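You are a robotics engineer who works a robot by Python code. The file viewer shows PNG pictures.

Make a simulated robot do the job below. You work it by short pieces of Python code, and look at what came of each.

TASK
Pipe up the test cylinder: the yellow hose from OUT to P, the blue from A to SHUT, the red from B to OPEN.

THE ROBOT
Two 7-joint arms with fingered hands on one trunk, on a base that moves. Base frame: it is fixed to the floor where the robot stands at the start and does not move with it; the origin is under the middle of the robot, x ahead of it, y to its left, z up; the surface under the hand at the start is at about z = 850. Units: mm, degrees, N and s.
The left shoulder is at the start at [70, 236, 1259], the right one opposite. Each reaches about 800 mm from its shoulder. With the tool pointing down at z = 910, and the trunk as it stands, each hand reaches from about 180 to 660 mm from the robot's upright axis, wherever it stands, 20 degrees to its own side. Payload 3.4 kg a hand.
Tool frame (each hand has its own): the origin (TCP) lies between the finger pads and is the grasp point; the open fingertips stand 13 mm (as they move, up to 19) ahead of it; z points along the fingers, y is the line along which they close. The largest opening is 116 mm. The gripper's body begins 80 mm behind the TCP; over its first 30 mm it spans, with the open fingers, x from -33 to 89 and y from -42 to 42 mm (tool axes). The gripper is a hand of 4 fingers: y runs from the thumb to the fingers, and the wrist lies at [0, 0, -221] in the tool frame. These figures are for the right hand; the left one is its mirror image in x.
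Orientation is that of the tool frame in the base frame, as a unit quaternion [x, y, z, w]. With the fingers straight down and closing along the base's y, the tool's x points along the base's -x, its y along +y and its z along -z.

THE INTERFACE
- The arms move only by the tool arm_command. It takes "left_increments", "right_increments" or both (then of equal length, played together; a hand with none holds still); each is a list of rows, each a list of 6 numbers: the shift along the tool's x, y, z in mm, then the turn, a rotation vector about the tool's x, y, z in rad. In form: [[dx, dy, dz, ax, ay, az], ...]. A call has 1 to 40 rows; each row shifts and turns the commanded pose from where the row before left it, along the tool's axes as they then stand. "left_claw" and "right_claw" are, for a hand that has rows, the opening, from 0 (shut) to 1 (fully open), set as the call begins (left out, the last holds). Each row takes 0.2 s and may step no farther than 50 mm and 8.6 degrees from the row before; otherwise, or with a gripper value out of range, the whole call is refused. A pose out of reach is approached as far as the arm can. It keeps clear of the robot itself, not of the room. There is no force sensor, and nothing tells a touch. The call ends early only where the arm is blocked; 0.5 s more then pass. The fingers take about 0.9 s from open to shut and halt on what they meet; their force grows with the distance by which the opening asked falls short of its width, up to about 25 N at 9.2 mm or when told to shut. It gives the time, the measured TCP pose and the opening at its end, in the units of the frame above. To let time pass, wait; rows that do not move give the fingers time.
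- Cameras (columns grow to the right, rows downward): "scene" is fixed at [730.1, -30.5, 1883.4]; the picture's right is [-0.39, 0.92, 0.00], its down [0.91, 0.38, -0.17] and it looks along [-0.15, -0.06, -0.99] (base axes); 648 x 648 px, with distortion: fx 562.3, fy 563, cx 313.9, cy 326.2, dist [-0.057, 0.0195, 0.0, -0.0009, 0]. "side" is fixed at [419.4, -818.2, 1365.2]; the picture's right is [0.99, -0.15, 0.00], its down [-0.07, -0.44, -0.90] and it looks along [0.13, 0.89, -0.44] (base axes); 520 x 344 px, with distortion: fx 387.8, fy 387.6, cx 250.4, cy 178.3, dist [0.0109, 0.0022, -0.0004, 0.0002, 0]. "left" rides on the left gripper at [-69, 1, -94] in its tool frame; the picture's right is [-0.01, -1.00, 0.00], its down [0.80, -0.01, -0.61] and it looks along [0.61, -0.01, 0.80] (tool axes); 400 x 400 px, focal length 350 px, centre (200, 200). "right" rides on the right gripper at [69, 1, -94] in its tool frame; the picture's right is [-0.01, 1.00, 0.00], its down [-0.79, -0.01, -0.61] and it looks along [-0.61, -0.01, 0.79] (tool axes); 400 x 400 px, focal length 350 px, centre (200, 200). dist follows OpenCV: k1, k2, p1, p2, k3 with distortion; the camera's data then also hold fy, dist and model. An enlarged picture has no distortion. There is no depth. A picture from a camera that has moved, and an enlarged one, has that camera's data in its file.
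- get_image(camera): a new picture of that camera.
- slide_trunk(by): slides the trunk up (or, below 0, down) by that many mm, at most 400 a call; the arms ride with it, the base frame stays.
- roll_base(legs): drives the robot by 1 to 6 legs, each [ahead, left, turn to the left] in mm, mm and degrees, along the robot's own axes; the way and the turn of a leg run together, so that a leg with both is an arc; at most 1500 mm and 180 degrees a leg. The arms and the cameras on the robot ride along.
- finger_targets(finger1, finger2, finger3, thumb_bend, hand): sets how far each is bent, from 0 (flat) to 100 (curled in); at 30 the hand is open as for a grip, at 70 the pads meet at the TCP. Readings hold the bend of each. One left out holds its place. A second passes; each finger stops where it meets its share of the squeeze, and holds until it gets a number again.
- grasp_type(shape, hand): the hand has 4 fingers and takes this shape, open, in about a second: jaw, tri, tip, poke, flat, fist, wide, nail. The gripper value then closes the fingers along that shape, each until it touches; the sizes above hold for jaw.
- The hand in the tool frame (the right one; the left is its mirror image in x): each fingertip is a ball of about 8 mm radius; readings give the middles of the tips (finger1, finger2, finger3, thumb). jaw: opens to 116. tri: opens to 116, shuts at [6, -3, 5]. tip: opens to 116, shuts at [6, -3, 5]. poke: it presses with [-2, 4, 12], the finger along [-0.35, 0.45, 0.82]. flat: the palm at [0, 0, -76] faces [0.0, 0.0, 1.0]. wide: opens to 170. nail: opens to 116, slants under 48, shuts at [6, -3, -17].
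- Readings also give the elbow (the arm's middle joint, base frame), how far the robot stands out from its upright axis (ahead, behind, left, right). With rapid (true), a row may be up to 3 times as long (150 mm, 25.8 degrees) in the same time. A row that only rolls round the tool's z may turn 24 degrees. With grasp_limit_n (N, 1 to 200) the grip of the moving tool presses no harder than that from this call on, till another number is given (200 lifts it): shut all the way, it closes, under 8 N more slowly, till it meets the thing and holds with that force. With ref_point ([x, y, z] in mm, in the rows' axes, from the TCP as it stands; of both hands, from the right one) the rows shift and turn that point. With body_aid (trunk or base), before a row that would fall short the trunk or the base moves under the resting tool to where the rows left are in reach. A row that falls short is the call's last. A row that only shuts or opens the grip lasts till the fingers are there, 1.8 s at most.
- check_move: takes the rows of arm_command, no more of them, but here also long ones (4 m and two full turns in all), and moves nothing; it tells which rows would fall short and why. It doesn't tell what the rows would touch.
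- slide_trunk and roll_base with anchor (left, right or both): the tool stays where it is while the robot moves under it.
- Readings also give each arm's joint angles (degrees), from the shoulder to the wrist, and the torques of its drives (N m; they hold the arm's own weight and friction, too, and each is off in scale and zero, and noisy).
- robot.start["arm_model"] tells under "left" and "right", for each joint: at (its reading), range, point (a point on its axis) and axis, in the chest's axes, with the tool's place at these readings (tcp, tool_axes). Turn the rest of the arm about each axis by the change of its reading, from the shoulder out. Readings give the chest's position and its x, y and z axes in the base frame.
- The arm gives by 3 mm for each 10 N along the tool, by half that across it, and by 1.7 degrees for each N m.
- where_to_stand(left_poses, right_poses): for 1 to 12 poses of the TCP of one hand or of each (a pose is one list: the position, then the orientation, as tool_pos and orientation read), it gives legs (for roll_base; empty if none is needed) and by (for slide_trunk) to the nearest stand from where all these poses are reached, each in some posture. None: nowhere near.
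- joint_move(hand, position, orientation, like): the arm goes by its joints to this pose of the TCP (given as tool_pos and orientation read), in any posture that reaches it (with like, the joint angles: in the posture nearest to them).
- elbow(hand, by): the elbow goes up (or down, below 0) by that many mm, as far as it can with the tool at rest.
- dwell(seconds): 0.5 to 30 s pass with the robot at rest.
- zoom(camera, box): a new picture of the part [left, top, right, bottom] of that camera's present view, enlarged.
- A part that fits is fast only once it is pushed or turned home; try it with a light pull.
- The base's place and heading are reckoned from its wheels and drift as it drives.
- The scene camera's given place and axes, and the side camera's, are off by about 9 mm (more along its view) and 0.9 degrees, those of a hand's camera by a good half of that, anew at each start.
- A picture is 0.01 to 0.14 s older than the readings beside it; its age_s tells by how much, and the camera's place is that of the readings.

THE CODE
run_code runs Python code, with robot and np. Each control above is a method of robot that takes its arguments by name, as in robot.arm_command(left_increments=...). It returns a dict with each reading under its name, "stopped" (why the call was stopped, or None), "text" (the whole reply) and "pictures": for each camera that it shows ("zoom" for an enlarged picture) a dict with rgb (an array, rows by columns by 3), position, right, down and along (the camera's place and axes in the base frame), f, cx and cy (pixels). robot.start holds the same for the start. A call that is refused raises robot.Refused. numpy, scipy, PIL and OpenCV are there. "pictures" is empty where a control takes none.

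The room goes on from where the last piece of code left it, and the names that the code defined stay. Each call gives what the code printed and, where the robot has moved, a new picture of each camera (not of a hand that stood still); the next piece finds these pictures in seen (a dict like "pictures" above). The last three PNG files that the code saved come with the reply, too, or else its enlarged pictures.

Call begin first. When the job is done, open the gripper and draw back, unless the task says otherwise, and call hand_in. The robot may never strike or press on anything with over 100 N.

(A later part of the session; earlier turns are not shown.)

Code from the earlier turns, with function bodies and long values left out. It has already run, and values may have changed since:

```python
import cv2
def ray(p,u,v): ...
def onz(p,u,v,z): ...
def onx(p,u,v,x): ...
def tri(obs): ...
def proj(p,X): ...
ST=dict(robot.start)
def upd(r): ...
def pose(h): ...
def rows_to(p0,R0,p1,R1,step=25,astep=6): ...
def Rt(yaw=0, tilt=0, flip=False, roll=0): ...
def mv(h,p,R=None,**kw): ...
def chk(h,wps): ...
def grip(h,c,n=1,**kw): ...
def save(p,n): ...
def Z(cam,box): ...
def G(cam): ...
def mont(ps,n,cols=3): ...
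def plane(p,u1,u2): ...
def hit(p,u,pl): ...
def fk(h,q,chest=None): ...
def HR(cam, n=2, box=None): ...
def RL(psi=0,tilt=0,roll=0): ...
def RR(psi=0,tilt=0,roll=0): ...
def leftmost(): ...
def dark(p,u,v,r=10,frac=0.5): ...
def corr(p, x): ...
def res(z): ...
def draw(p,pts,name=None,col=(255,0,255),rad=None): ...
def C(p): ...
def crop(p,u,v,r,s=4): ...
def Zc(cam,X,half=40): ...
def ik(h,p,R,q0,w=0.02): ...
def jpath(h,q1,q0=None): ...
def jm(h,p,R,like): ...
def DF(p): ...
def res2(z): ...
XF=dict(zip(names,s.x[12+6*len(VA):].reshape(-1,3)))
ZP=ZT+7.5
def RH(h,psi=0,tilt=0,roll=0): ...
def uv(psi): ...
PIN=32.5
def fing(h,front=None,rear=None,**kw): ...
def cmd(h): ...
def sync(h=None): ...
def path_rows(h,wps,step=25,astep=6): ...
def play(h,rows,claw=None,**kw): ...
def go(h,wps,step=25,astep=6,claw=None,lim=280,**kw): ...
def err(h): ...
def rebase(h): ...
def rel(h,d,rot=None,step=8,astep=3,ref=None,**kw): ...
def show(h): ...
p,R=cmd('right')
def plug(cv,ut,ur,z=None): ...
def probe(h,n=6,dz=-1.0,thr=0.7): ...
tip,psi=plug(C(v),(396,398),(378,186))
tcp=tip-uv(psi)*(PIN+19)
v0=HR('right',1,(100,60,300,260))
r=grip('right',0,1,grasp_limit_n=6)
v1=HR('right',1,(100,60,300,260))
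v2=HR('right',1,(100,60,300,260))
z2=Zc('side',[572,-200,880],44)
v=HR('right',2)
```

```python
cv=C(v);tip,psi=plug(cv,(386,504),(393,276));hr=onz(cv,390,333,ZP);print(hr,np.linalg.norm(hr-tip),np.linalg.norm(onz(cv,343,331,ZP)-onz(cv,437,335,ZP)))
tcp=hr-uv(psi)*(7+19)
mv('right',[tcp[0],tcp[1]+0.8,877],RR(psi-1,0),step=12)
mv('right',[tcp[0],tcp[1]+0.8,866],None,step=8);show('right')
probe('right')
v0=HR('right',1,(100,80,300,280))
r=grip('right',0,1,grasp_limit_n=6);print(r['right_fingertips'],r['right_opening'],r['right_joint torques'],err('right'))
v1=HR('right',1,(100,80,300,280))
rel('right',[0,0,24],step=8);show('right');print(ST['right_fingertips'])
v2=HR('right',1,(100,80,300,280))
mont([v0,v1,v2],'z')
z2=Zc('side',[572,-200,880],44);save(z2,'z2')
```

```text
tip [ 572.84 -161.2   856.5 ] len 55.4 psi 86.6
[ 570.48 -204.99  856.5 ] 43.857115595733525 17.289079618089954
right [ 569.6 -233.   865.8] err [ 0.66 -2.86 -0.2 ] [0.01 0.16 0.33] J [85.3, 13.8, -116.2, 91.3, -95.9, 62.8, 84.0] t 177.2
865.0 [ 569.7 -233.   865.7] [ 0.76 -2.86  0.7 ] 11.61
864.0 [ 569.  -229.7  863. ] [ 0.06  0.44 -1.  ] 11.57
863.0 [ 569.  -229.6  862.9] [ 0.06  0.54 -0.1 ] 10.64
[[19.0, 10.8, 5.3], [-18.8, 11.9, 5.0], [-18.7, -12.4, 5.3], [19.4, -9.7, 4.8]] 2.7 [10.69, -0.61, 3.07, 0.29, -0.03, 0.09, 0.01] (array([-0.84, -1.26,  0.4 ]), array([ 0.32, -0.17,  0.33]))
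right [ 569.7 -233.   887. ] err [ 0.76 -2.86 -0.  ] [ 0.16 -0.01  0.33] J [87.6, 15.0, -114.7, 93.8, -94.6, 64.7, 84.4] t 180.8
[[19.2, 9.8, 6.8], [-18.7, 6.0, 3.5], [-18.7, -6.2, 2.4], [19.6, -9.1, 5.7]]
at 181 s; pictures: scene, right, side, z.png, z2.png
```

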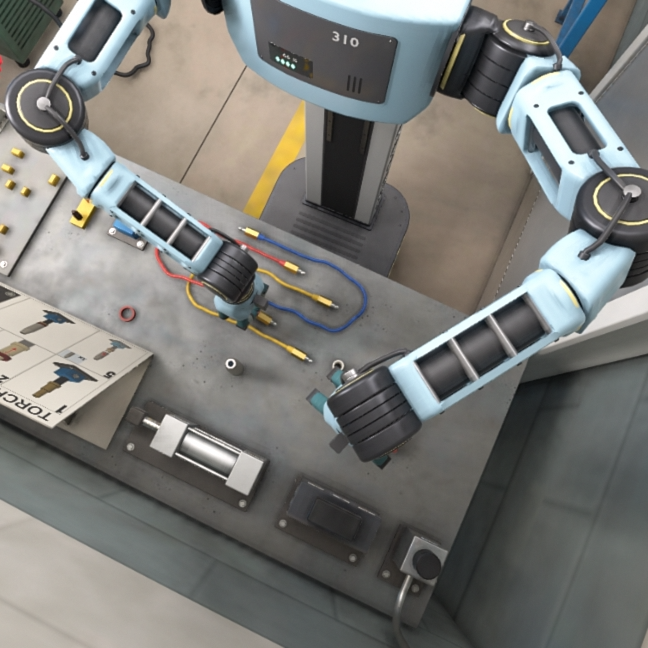

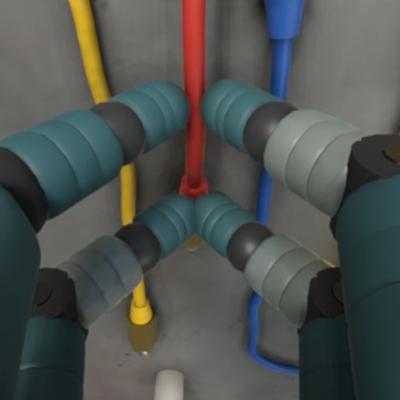

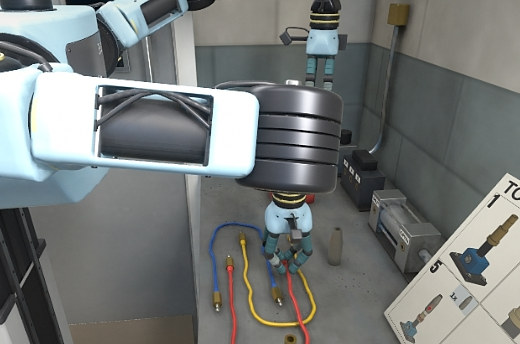

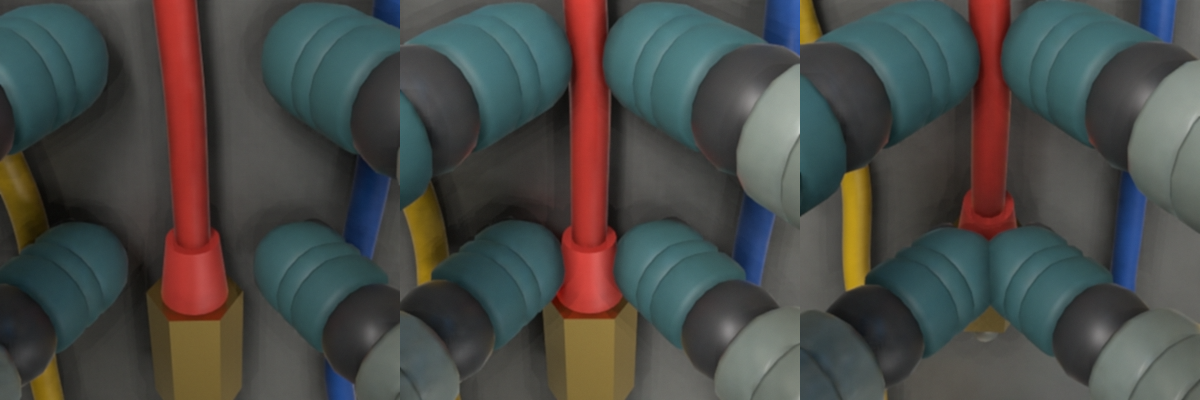

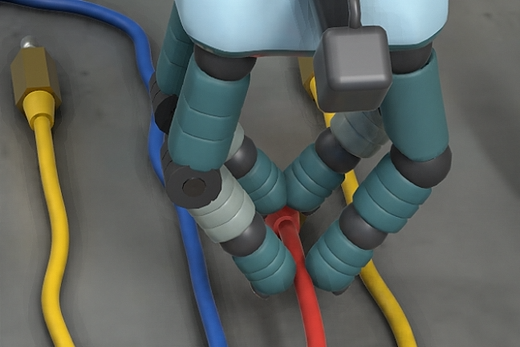

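```python
r=grip('right',0,1,grasp_limit_n=20)
fing('right',front=58)
v=HR('right',1,(100,80,300,280));save(v,'z')
print(cmd('right'))
print(chk('left',[([700,0,1050],RL(-90,20)),([690,-60,985],RL(-130,35))]))
```

```text
tips [[19.3, 9.0, 5.6], [-19.0, 26.6, 5.3], [-19.3, -25.6, 5.2], [19.6, -9.1, 5.7]] [69.0, 57.0, 58.0, 70.0]
(array([ 568.94, -230.14,  887.  ]), array([[-0.08, -1.  ,  0.  ],
       [-1.  ,  0.08,  0.  ],
       [-0.  , -0.  , -1.  ]]))
every row is in reach
left fingertips at the last pose, as now bent (base frame): [[667.0, -25.0, 972.0], [647.0, -49.0, 993.0], [713.0, -104.0, 994.0], [732.0, -80.0, 971.0]]
at 183 s; pictures: scene, right, side, z.png
```

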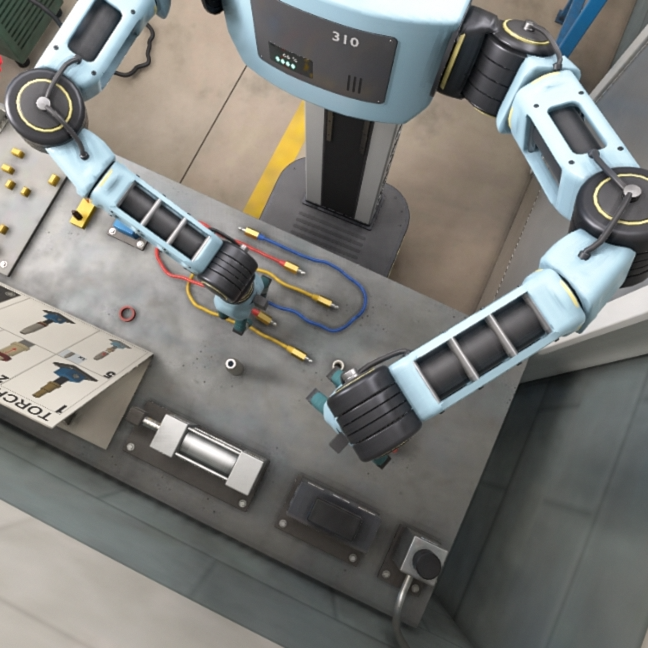

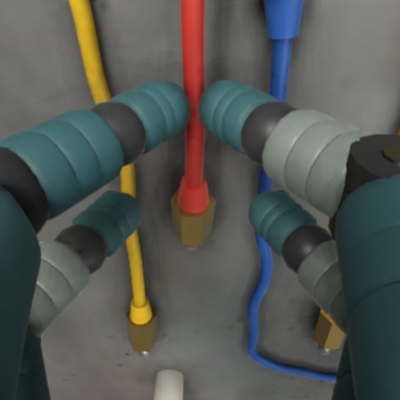

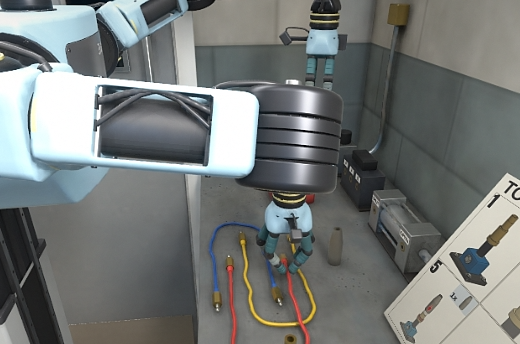

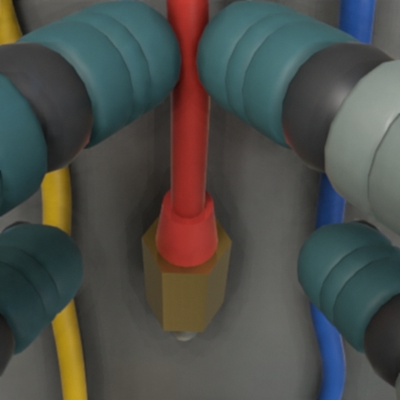

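```python
sync('left')
go('left',[([700,0,1050],RL(-90,15)),([690,-110,990],RL(-140,35))]);show('left')
z=Zc('left',[570,-205,875],50);save(cv2.resize(z['rgb'],None,fx=2,fy=2,interpolation=cv2.INTER_CUBIC) if 0 else z,'z')
p,R=pose('right');tips=[p+R@np.array(t) for t in ST['right_fingertips']]
q=draw(z,tips,rad=8);mont([cv2.resize(q['rgb'],None,fx=2,fy=2,interpolation=cv2.INTER_CUBIC)],'z')
```

```text
left [ 693.2 -112.9  990.9] err [ 3.2 -2.9  0.9] [-0.29 -0.32 -0.03] J [83.7, 10.8, -98.3, 30.3, -55.0, 97.6, -31.2] t 199.3
at 199 s; pictures: scene, left, side, z.png
```

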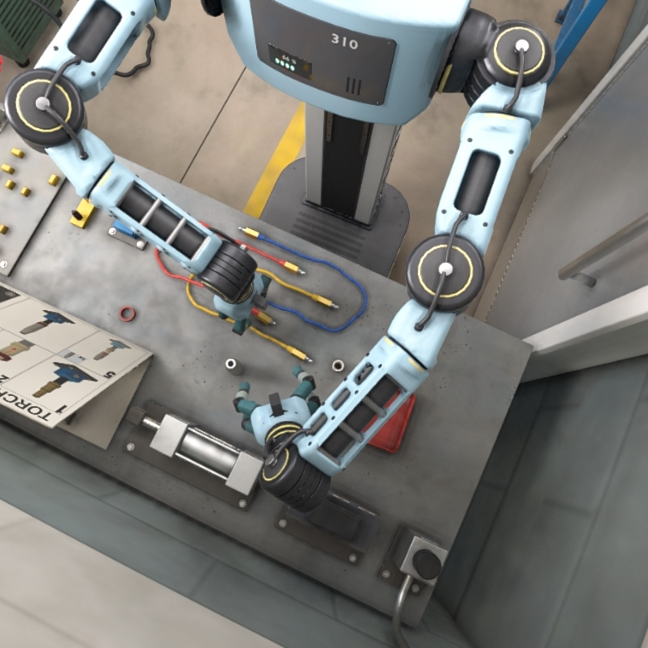

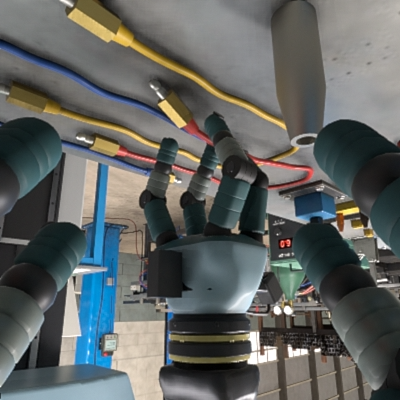

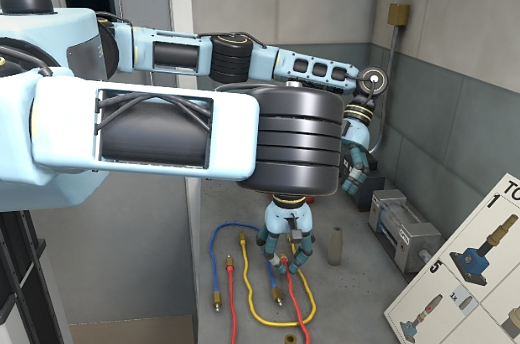

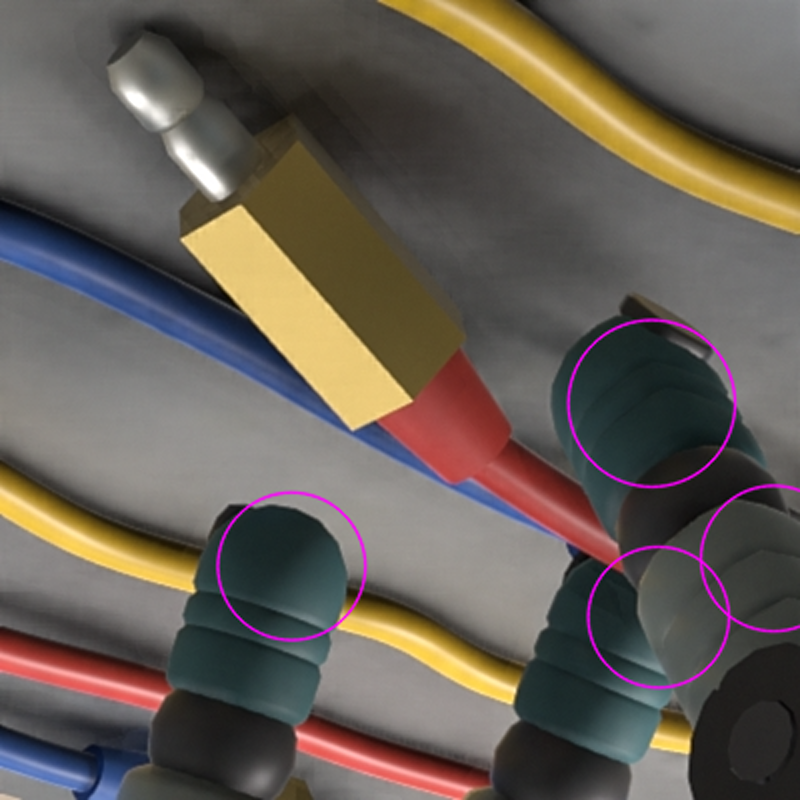

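```python
rel('right',[0,0,-21],step=7)
grip('right',0.18,2,grasp_limit_n=200)
rel('right',[0,0,14],step=7)
v=HR('right',2);save(v,'z')
```

```text
at 203 s; pictures: scene, right, side, z.png
```

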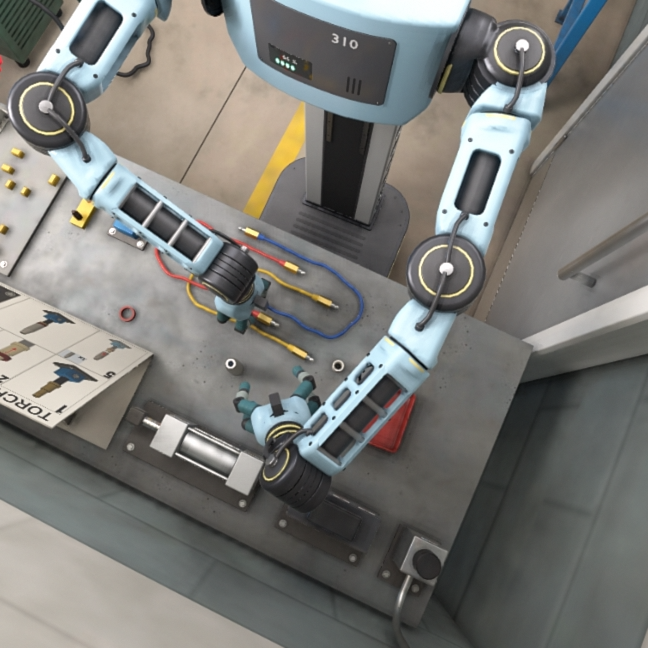

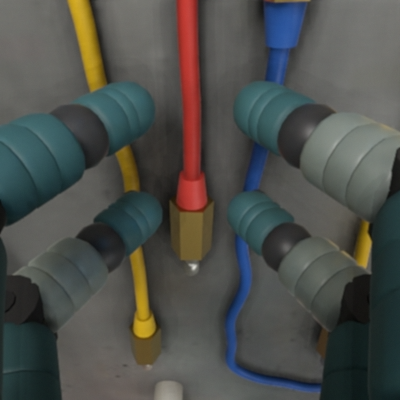

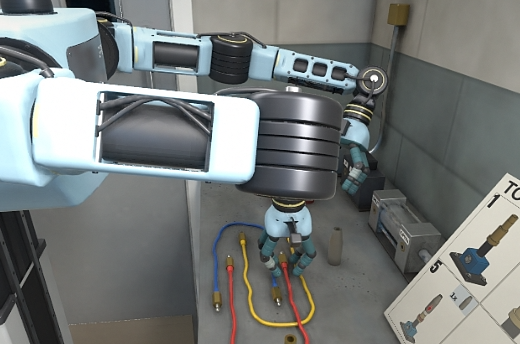

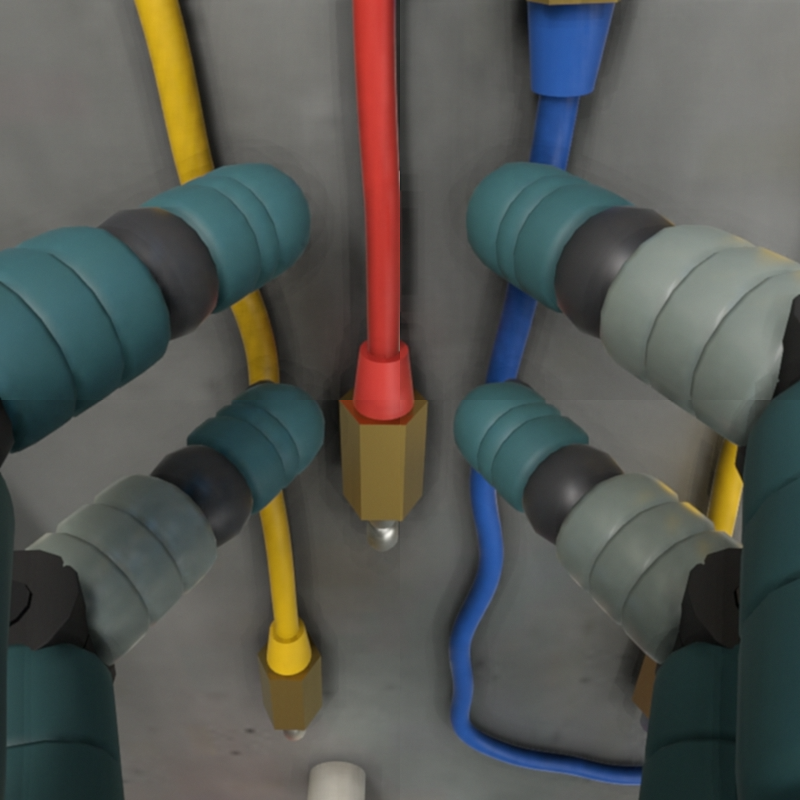

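```python
cv=C(v);tip,psi=plug(cv,(383,551),(384,353));hr=onz(cv,384,401,ZP);print(hr,np.linalg.norm(hr-tip))
print('red',[onz(cv,*u,853) for u in [(383,300),(380,180),(375,20)]],'blue',[onz(cv,*u,852) for u in [(506,350),(520,290),(552,150)]])
tcp=hr-uv(psi)*(19+19)
grip('right',0.085,2);print(ST['right_fingertips'])
mv('right',[tcp[0]+1.0,tcp[1]+1,877],RR(psi-1,0),step=12)
mv('right',[tcp[0]+1.0,tcp[1]+1,866],None,step=8);show('right')
probe('right')
v0=HR('right',1,(100,80,300,280))
r=grip('right',0,1,grasp_limit_n=6);print(r['right_fingertips'],r['right_opening'],r['right_joint torques'],err('right'))
v1=HR('right',1,(100,80,300,280));z1=Zc('left',[570,-215,865],60)
rel('right',[0,0,32],step=8);show('right');print(ST['right_fingertips'])
v2=HR('right',1,(100,80,300,280));z2=Zc('left',[570,-215,885],60)
mont([v0,v1,v2],'z');mont([z1,z2],'z2')
```

```text
tip [ 575.53 -162.51  856.5 ] len 55.7 psi 84.6
[ 571.29 -206.69  856.5 ] 44.382715160349285
red [array([ 569.68, -227.19,  853.  ]), array([ 568.15, -249.39,  853.  ]), array([ 566.68, -272.61,  853.  ])] blue [array([ 546.97, -213.86,  852.  ]), array([ 544.62, -226.79,  852.  ]), array([ 540.18, -251.78,  852.  ])]
[[18.7, 12.7, 5.2], [-19.0, 12.8, 5.0], [-19.4, -12.6, 3.9], [19.2, -12.8, 5.5]]
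right [ 569.2 -247.2  867.4] err [ 0.49 -3.67  1.4 ] [ 0.16 -0.01  0.42] J [86.0, 16.8, -116.1, 94.0, -96.4, 63.0, 85.7] t 205.3
865.0 [ 568.6 -245.4  865.8] [-0.11 -1.87  0.8 ] 11.6
864.0 [ 569.1 -246.6  864.3] [ 0.39 -3.07  0.3 ] 11.64
863.0 [ 569.2 -246.3  863.9] [ 0.49 -2.77  0.9 ] 10.56
[[19.3, 8.4, 6.1], [-18.9, 8.9, 5.8], [-18.3, -8.9, 5.6], [18.7, -9.0, 5.8]] 0.1 [8.93, -0.75, 2.75, 0.05, -0.06, -0.23, -0.01] (array([ 1.59, -1.57,  3.1 ]), array([-0.16,  0.01,  0.42]))
right [ 567.8 -245.3  894.6] err [-0.91 -1.77 -0.4 ] [0.09 0.08 0.42] J [89.0, 18.3, -114.1, 97.0, -94.4, 65.7, 85.9] t 208.9
[[18.2, 10.6, 6.5], [-18.9, 8.9, 5.8], [-18.3, -8.9, 5.6], [18.7, -9.0, 5.8]]
at 209 s; pictures: scene, right, side, z.png, z2.png
```

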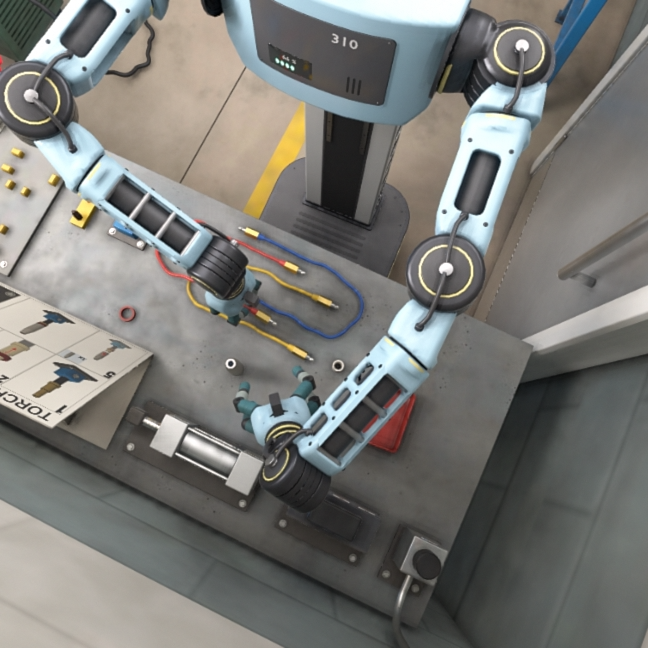

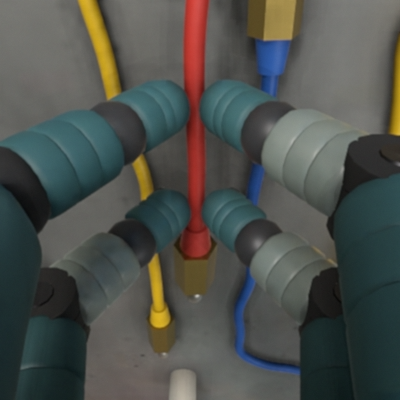

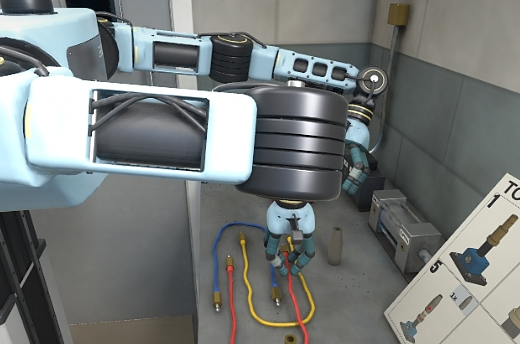

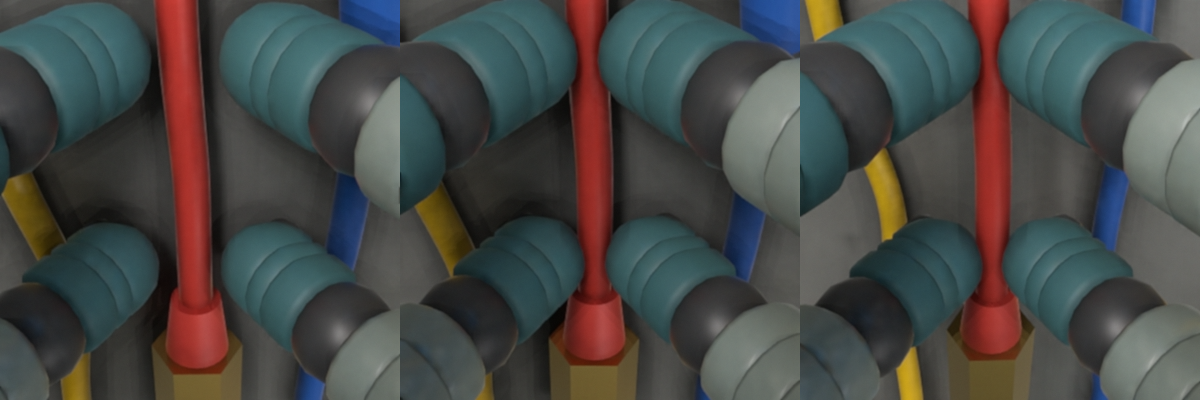

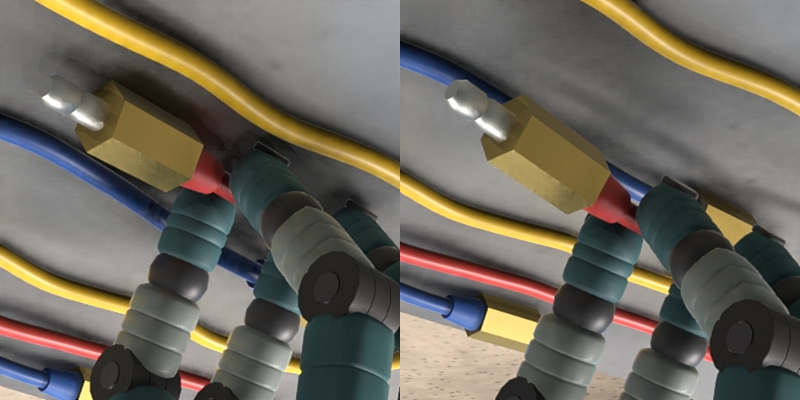

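```python
r=grip('right',0,1,grasp_limit_n=200);print(r['right_fingertips'])
z1=Zc('left',[570,-205,885],50)
upd(robot.dwell(seconds=5));z2=Zc('left',[570,-205,885],50);print(ST['right_fingertips'])
mont([z1,z2],'z2');PL0=(z2,C(HR('right',1,(150,210,250,310))));save(PL0[1],'z')
go('left',[([700,-20,1080],RL(-90,10)),([720,0,1150],RL(-30,0))]);show('left')
go('right',[([575,-290,980],RR(70)),([600,-310,1090],RR(20))],step=12,astep=4);show('right');print(ST['right_elbow'])
```

```text
[[18.3, 7.6, 6.1], [-18.8, 9.3, 6.0], [-18.7, -7.8, 6.2], [19.2, -8.3, 5.2]]
[[18.3, 7.6, 6.1], [-18.8, 9.3, 6.0], [-18.7, -7.8, 6.2], [19.2, -8.3, 5.2]]
left [ 720.1   -2.9 1151.9] err [ 0.1 -2.9  1.9] [-0.04 -0.58 -0.13] J [117.0, 31.8, -113.6, 69.8, -66.2, 89.6, 93.2] t 229.0
right [ 599.3 -313.1 1089.8] err [-0.7 -3.1 -0.2] [ 0.25 -0.07 -0.08] J [109.3, 33.9, -103.3, 103.8, -75.2, 83.8, 137.2] t 234.0
[453.1, -582.7, 1336.7]
at 234 s; pictures: scene, right, left, side, z2.png, z.png
```

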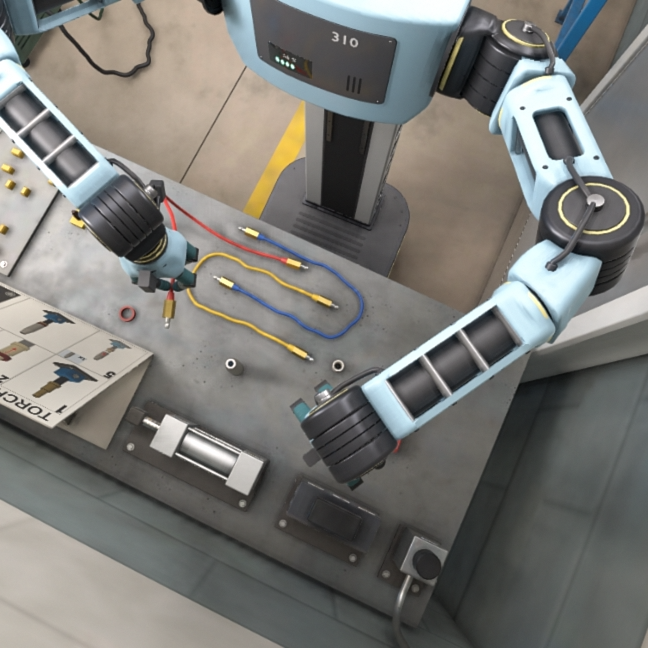

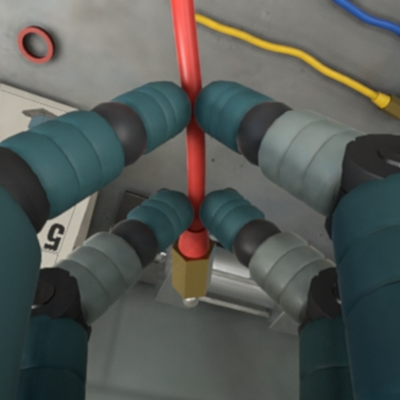

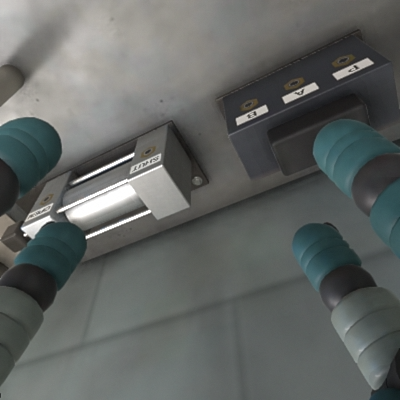

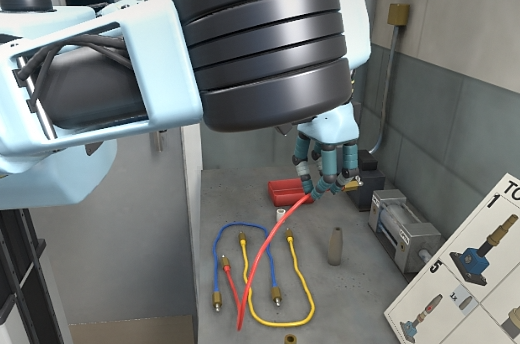

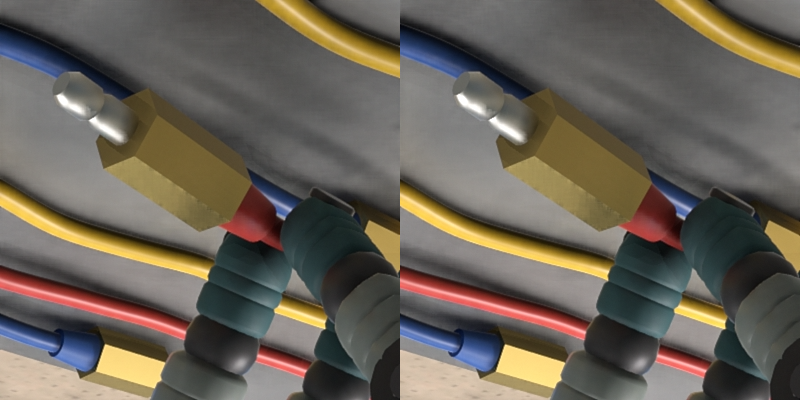

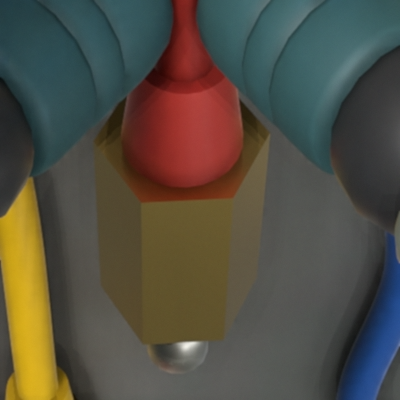

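```python
def base(dx,dy,dth=0,anchor=None):
    k={'anchor':anchor} if anchor else {}
    r=upd(robot.roll_base(legs=[[dx,dy,dth]],**k));sync();print(ST['robot x, y, heading'],ST['chest position'],ST['left_tool_pos'],ST['right_tool_pos']);return r
base(0,-50);base(0,-50);print(ST['left_elbow'],ST['right_elbow'])
mv('left',[620,-60,1200],RL(0,0));show('left');print(ST['left_elbow'])
q0=np.array(ST['left_joint angles']);q1=q0.copy();q1[4]+=180;q1[5]*=-1;q1[6]-=180;print(q1)
jpath('left',q1)
```

```text
[152.2, -265.7, -0.3] [155.1, -262.6, 1261.8] [720.6, -51.2, 1150.0] [598.3, -361.9, 1090.3]
[148.7, -313.3, -0.1] [154.9, -313.8, 1261.9] [720.0, -98.7, 1150.6] [598.9, -410.6, 1090.8]
[446.9, 44.3, 1362.7] [452.5, -679.9, 1337.7]
left [ 620.6  -61.7 1202.9] err [ 0.6 -1.7  2.9] [-0.11 -0.11 -0.11] J [131.7, 50.8, -115.2, 96.4, -64.2, 95.7, 131.0] t 239.5
[373.8, 114.1, 1382.0]
[ 131.7   50.8 -115.2   96.4  115.8  -95.7  -49. ]
0.0 tcp [ 617.  -60. 1203.] wrist [ 616.  -60. 1424.] elbow [ 373.  119. 1381.]
0.12 tcp [ 630. -179. 1238.] wrist [ 616.  -60. 1424.] elbow [ 373.  119. 1381.]
0.25 tcp [ 660. -252. 1324.] wrist [ 616.  -60. 1424.] elbow [ 373.  119. 1381.]
0.38 tcp [ 716. -257. 1410.] wrist [ 616.  -60. 1424.] elbow [ 373.  119. 1381.]
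0.5 tcp [ 782. -205. 1446.] wrist [ 616.  -60. 1424.] elbow [ 373.  119. 1381.]
0.62 tcp [ 825. -133. 1410.] wrist [ 616.  -60. 1424.] elbow [ 373.  119. 1381.]
0.75 tcp [ 813.  -78. 1324.] wrist [ 616.  -60. 1424.] elbow [ 373.  119. 1381.]
0.88 tcp [ 736.  -58. 1238.] wrist [ 616.  -60. 1424.] elbow [ 373.  119. 1381.]
1.0 tcp [ 617.  -60. 1203.] wrist [ 616.  -60. 1424.] elbow [ 373.  119. 1381.]
at 240 s; pictures: scene, right, left, side
```

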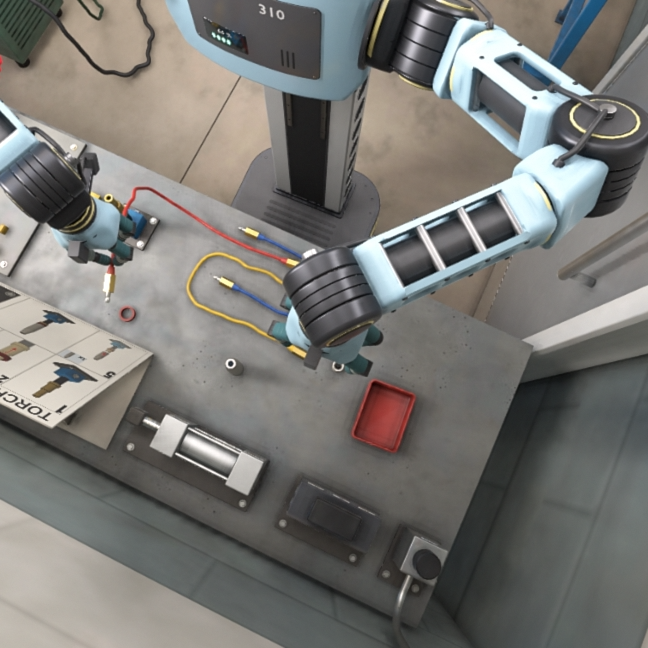

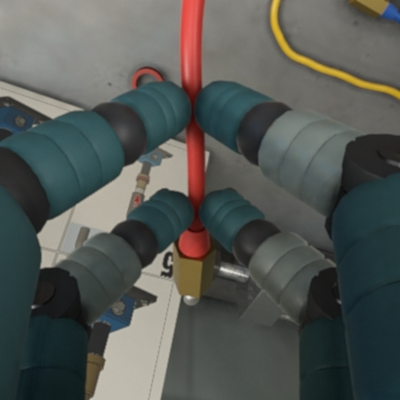

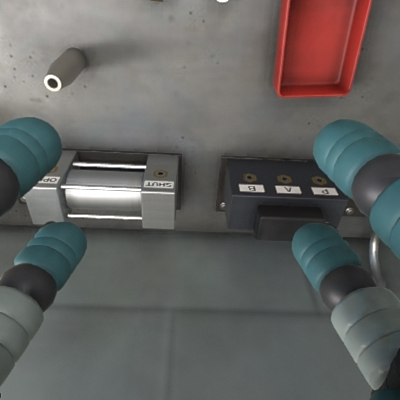

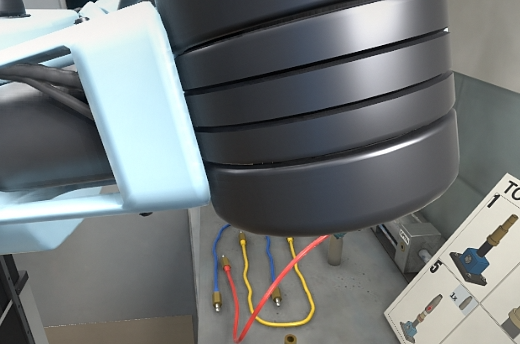

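```python
grip('left',0.2,2)
mv('left',[650,40,1200],RL(0,0));show('left');print(ST['left_elbow'])
q0=np.array(ST['left_joint angles']);q1=q0.copy();q1[4]+=180;q1[5]*=-1;q1[6]-=180;print(q1)
jpath('left',q1)
for t in [0.35,0.65,1.0]:
    q=q0+(q1-q0)*t;P,R,_=fk('left',q)
    U,_,Vt=np.linalg.svd(R);R=U@Vt
    sync('left');jm('left',P,R,q)
    if abs(ST['left_joint angles'][4]-q[4])>30: print('other posture');break
sync('left')
```

```text
left [ 649.7   37.6 1201.8] err [-0.3 -2.4  1.8] [-0.34  0.11 -0.23] J [131.0, 55.8, -118.4, 83.6, -68.9, 99.0, 113.7] t 242.8
[365.1, 132.4, 1367.2]
[ 131.    55.8 -118.4   83.6  111.1  -99.   -66.3]
0.0 tcp [ 647.   39. 1202.] wrist [ 647.   40. 1424.] elbow [ 363.  136. 1365.]
0.12 tcp [ 696.  -72. 1239.] wrist [ 647.   40. 1424.] elbow [ 363.  136. 1365.]
0.25 tcp [ 745. -135. 1330.] wrist [ 647.   40. 1424.] elbow [ 363.  136. 1365.]
0.38 tcp [ 798. -122. 1421.] wrist [ 647.   40. 1424.] elbow [ 363.  136. 1365.]
0.5 tcp [ 846.  -49. 1459.] wrist [ 647.   40. 1424.] elbow [ 363.  136. 1365.]
0.62 tcp [ 868.   35. 1420.] wrist [ 647.   40. 1424.] elbow [ 363.  136. 1365.]
0.75 tcp [ 842.   83. 1329.] wrist [ 647.   40. 1424.] elbow [ 363.  136. 1365.]
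0.88 tcp [ 762.   77. 1239.] wrist [ 647.   40. 1424.] elbow [ 363.  136. 1365.]
1.0 tcp [ 647.   39. 1202.] wrist [ 646.   40. 1424.] elbow [ 363.  136. 1365.]
left [ 787.3 -130.7 1405.8] err [0. 0. 0.] [0. 0. 0.] J [128.8, 57.3, -114.6, 84.2, -11.0, 30.3, 54.2] t 244.6
[362.3, 137.3, 1357.0]
left [ 868.5   49.2 1406. ] err [0. 0. 0.] [0. 0. 0.] J [128.9, 57.2, -114.7, 84.0, 48.5, -30.5, -5.7] t 246.3
[362.3, 137.3, 1357.0]
left [ 646.8   39.7 1204.3] err [0. 0. 0.] [0. 0. 0.] J [127.1, 58.0, -111.8, 84.7, 107.8, -101.6, -65.2] t 248.1
[364.8, 137.5, 1354.1]
at 248 s; pictures: scene, left, side
```

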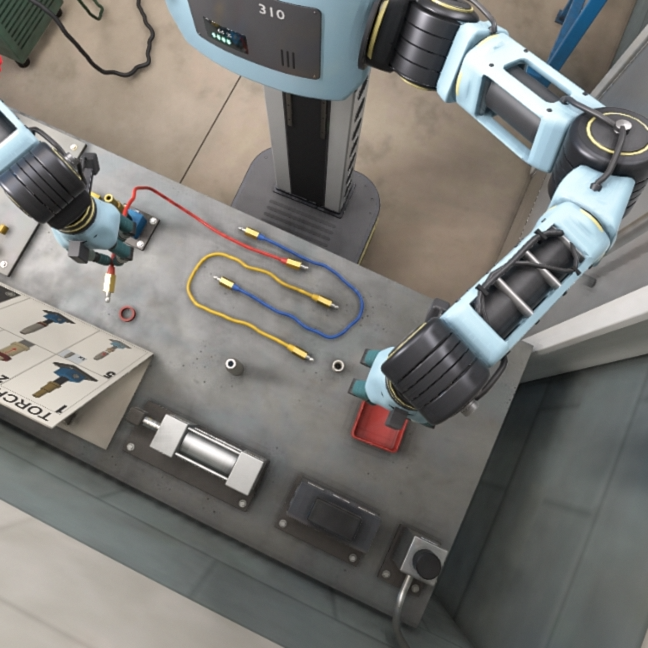

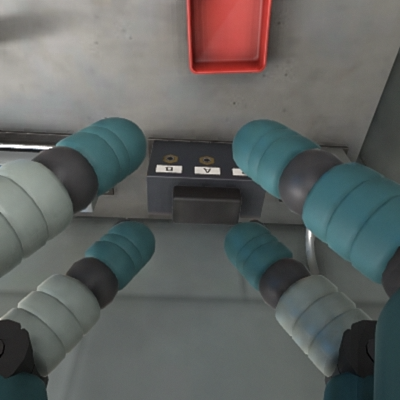

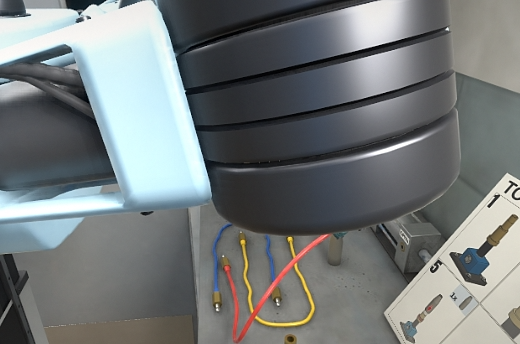

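```python
grip('left',0.7,2)
VO=[]
for p,R in [([680,150,1060],RL(0,10)),([700,190,990],RL(0,22)),([700,110,990],RL(35,20))]:
    mv('left',p,R);show('left');print(ST['left_elbow']);VO.append(HR('left',2))
mont(VO,'v1',2)
```

```text
left [ 678.4  149.  1061. ] err [-1.6 -1.   1. ] [-0.2   0.24 -0.36] J [114.3, 70.1, -118.1, 81.6, 97.2, -76.3, -80.7] t 252.1
[333.1, 169.0, 1297.5]
left [700.7 188.  989.5] err [ 0.7 -2.  -0.5] [-0.23  0.32 -0.04] J [103.1, 74.3, -118.9, 79.7, 95.0, -52.8, -85.7] t 253.5
[317.0, 175.2, 1275.0]
left [699.8 107.8 991.6] err [-0.2 -2.2  1.6] [-0.2  0.   0.3] J [104.7, 65.9, -118.9, 92.8, 76.4, -65.1, -23.5] t 255.3
[352.7, 159.8, 1282.3]
at 255 s; pictures: scene, left, side, v1.png
```

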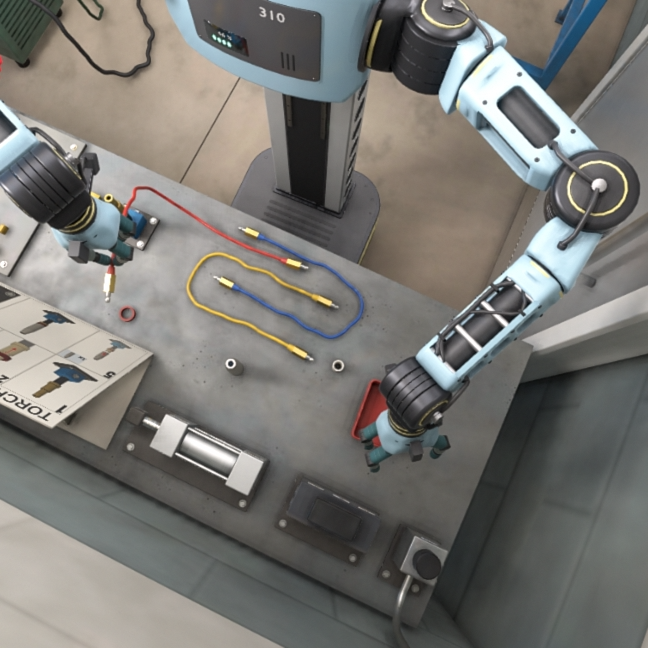

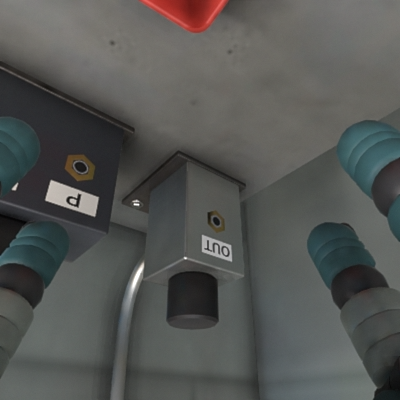

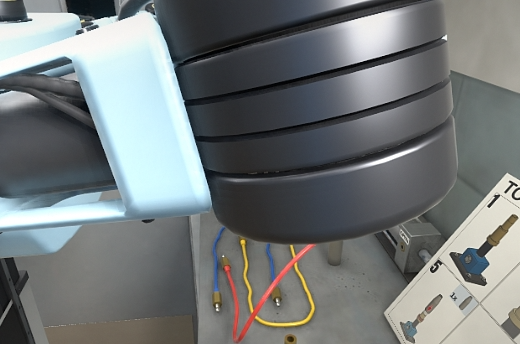

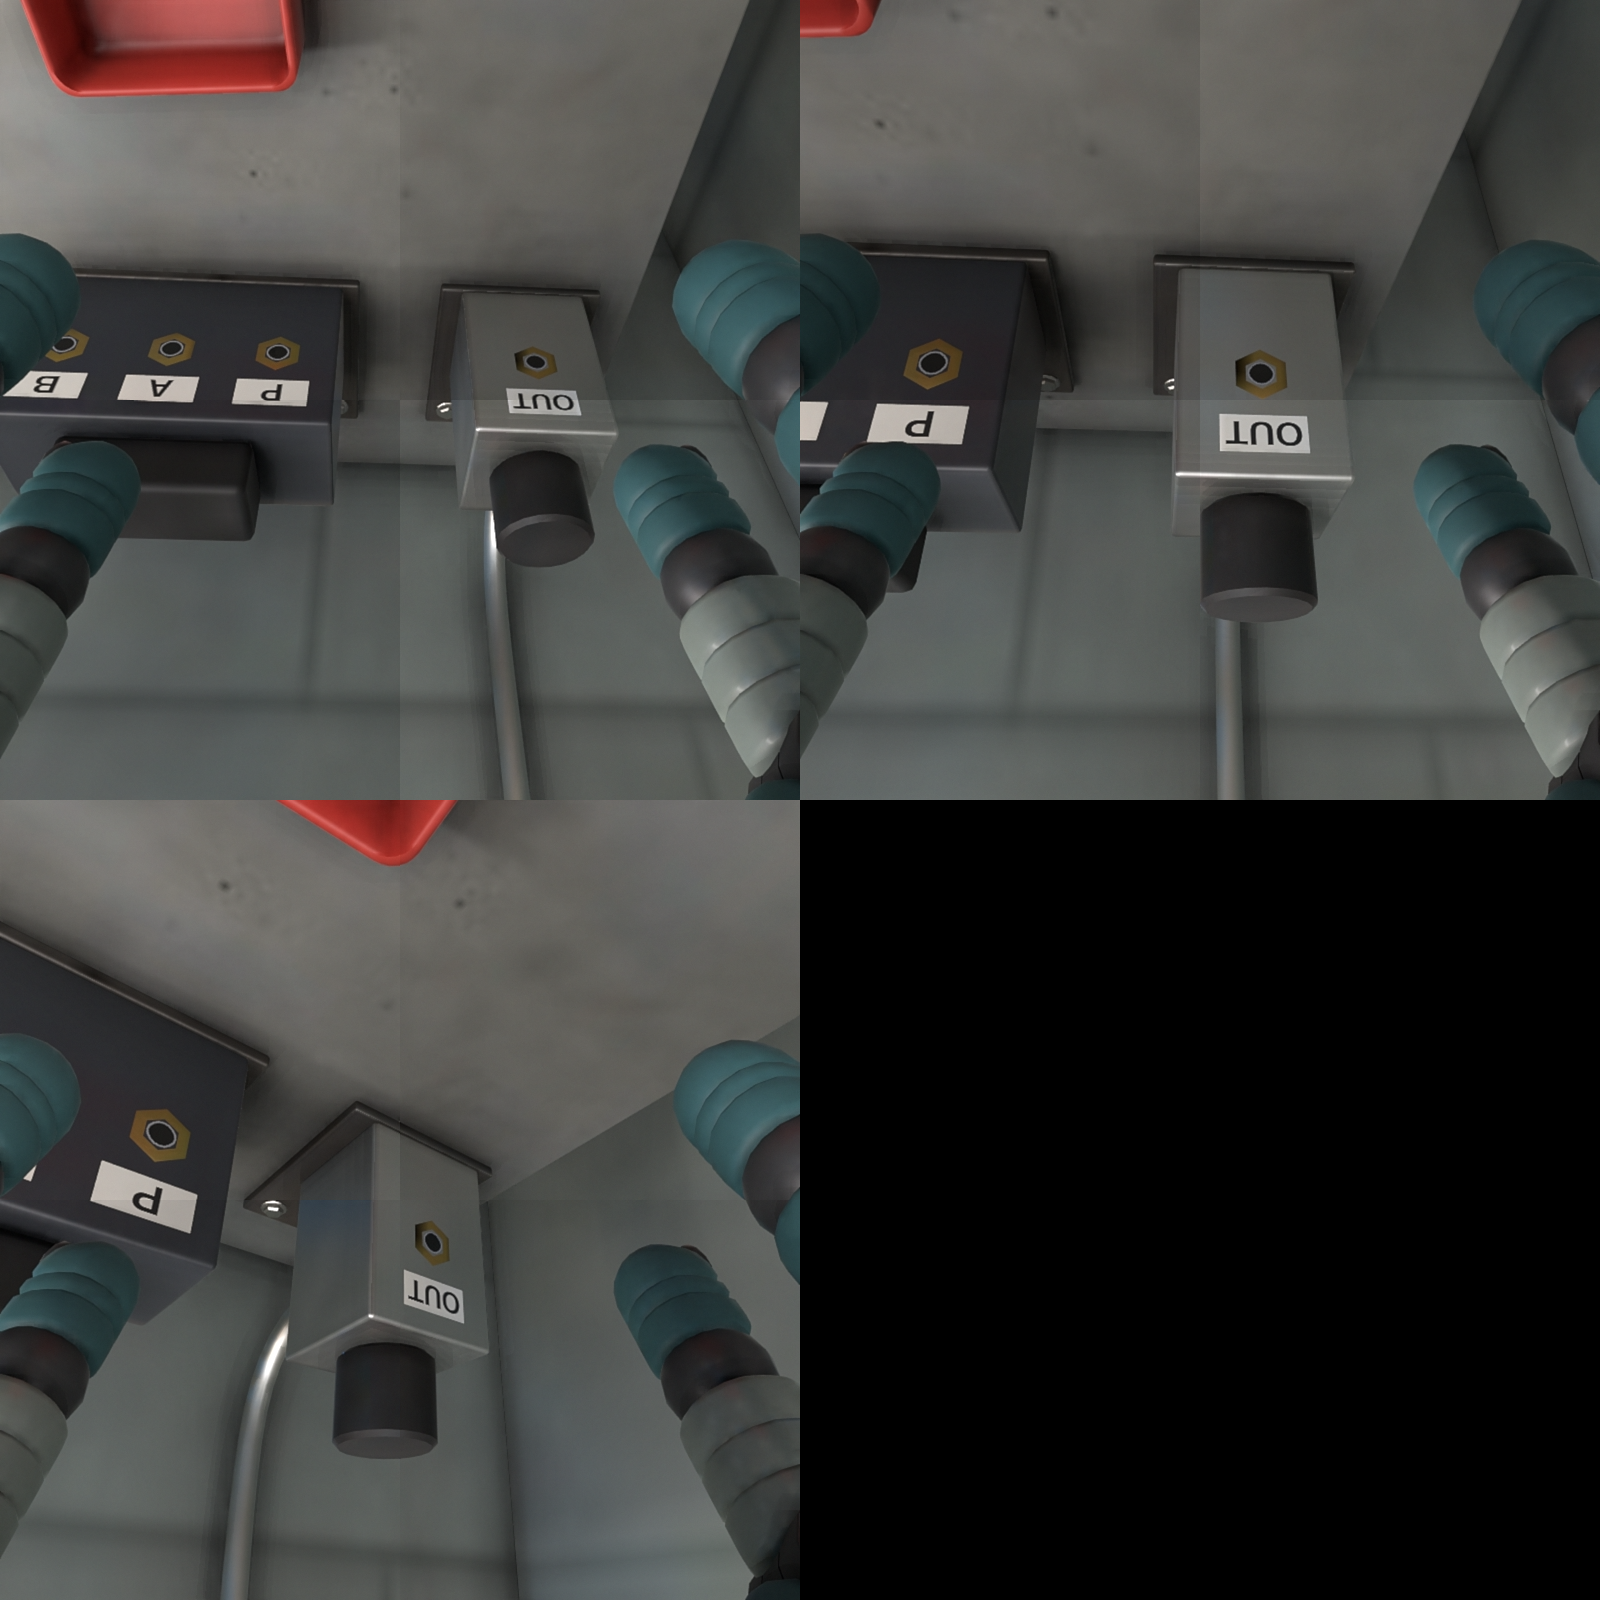

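```python
cs=[C(v) for v in VO]
def tp(us,r=14): return tri([(c,*dark(c,*u,r=r,frac=0.35)) for c,u in zip(cs,us) if u])
print('OUT',tp([(535,362),(461,373),(432,443)]));print('P',tp([(278,352),(133,364),(160,333)]),XF['P'])
print('s4',tp([(253,174),(80,124),(224,86)],8),XF['s4'])
print('reg top corners',tri([(cs[0],477,430),(cs[1],378,474),(cs[2],371,516)]),tri([(cs[0],617,433),(cs[1],552,478),(cs[2],488,552)]))
print('plate corners',tri([(cs[0],442,288),(cs[1],355,261),(cs[2],358,306)]),tri([(cs[0],600,293),(cs[1],554,268),(cs[2],492,370)]))
print('tray corner',tri([(cs[0],293,88),(cs[1],68,28),(cs[2],393,62)]))
print('wall corner',onz(cs[1],472,155,0),tri([(cs[0],770,455),(cs[1],755,440)]))
for n in ['OPEN','SHUT','B','A','P']: print(n,XF[n])
print(np.degrees(np.arctan2(*(XF['SHUT']-XF['OPEN'])[:2])),np.degrees(np.arctan2(*(XF['P']-XF['B'])[:2])))
go('left',[([650,0,1010],RL(60,0)),([612,-130,960],RL(88,0))],claw=0.3);show('left');print(ST['left_elbow'])
v=HR('left',2);save(v,'z')
```

```text
OUT (array([816.72, 214.91, 907.13]), [0.9, 0.9, 0.5])
P (array([812.21, 102.03, 906.31]), [0.9, 0.8, 0.6]) [813.91 100.54 903.84]
s4 (array([758.21,  91.86, 851.56]), [1.0, 0.7, 0.5]) [759.51  89.96 848.95]
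reg top corners (array([817.6 , 186.39, 945.37]), [1.2, 1.1, 0.7]) (array([819.08, 242.96, 945.87]), [0.8, 1.0, 0.6])
plate corners (array([815.32, 176.08, 856.76]), [1.4, 0.8, 0.7]) (array([819.53, 253.86, 855.28]), [1.0, 0.2, 0.8])
tray corner (array([706.42, 117.04, 884.4 ]), [1.0, 0.5, 0.5])
wall corner [1484.96  332.59    0.  ] (array([923.66, 372.68, 876.12]), [1.4, 1.4])
OPEN [ 797.37 -246.29  904.22]
SHUT [ 804.21 -106.45  904.02]
B [809.59   8.51 903.95]
A [811.86  54.58 903.8 ]
P [813.91 100.54 903.84]
2.7980566505973545 2.683979982082478
left [ 612.6 -129.2  960.2] err [0.6 0.8 0.2] [-0.33 -0.16  0.06] J [101.7, 45.0, -117.0, 105.1, 93.3, -69.5, 55.7] t 259.0
[428.5, 98.6, 1286.1]
at 259 s; pictures: scene, left, side, z.png
```

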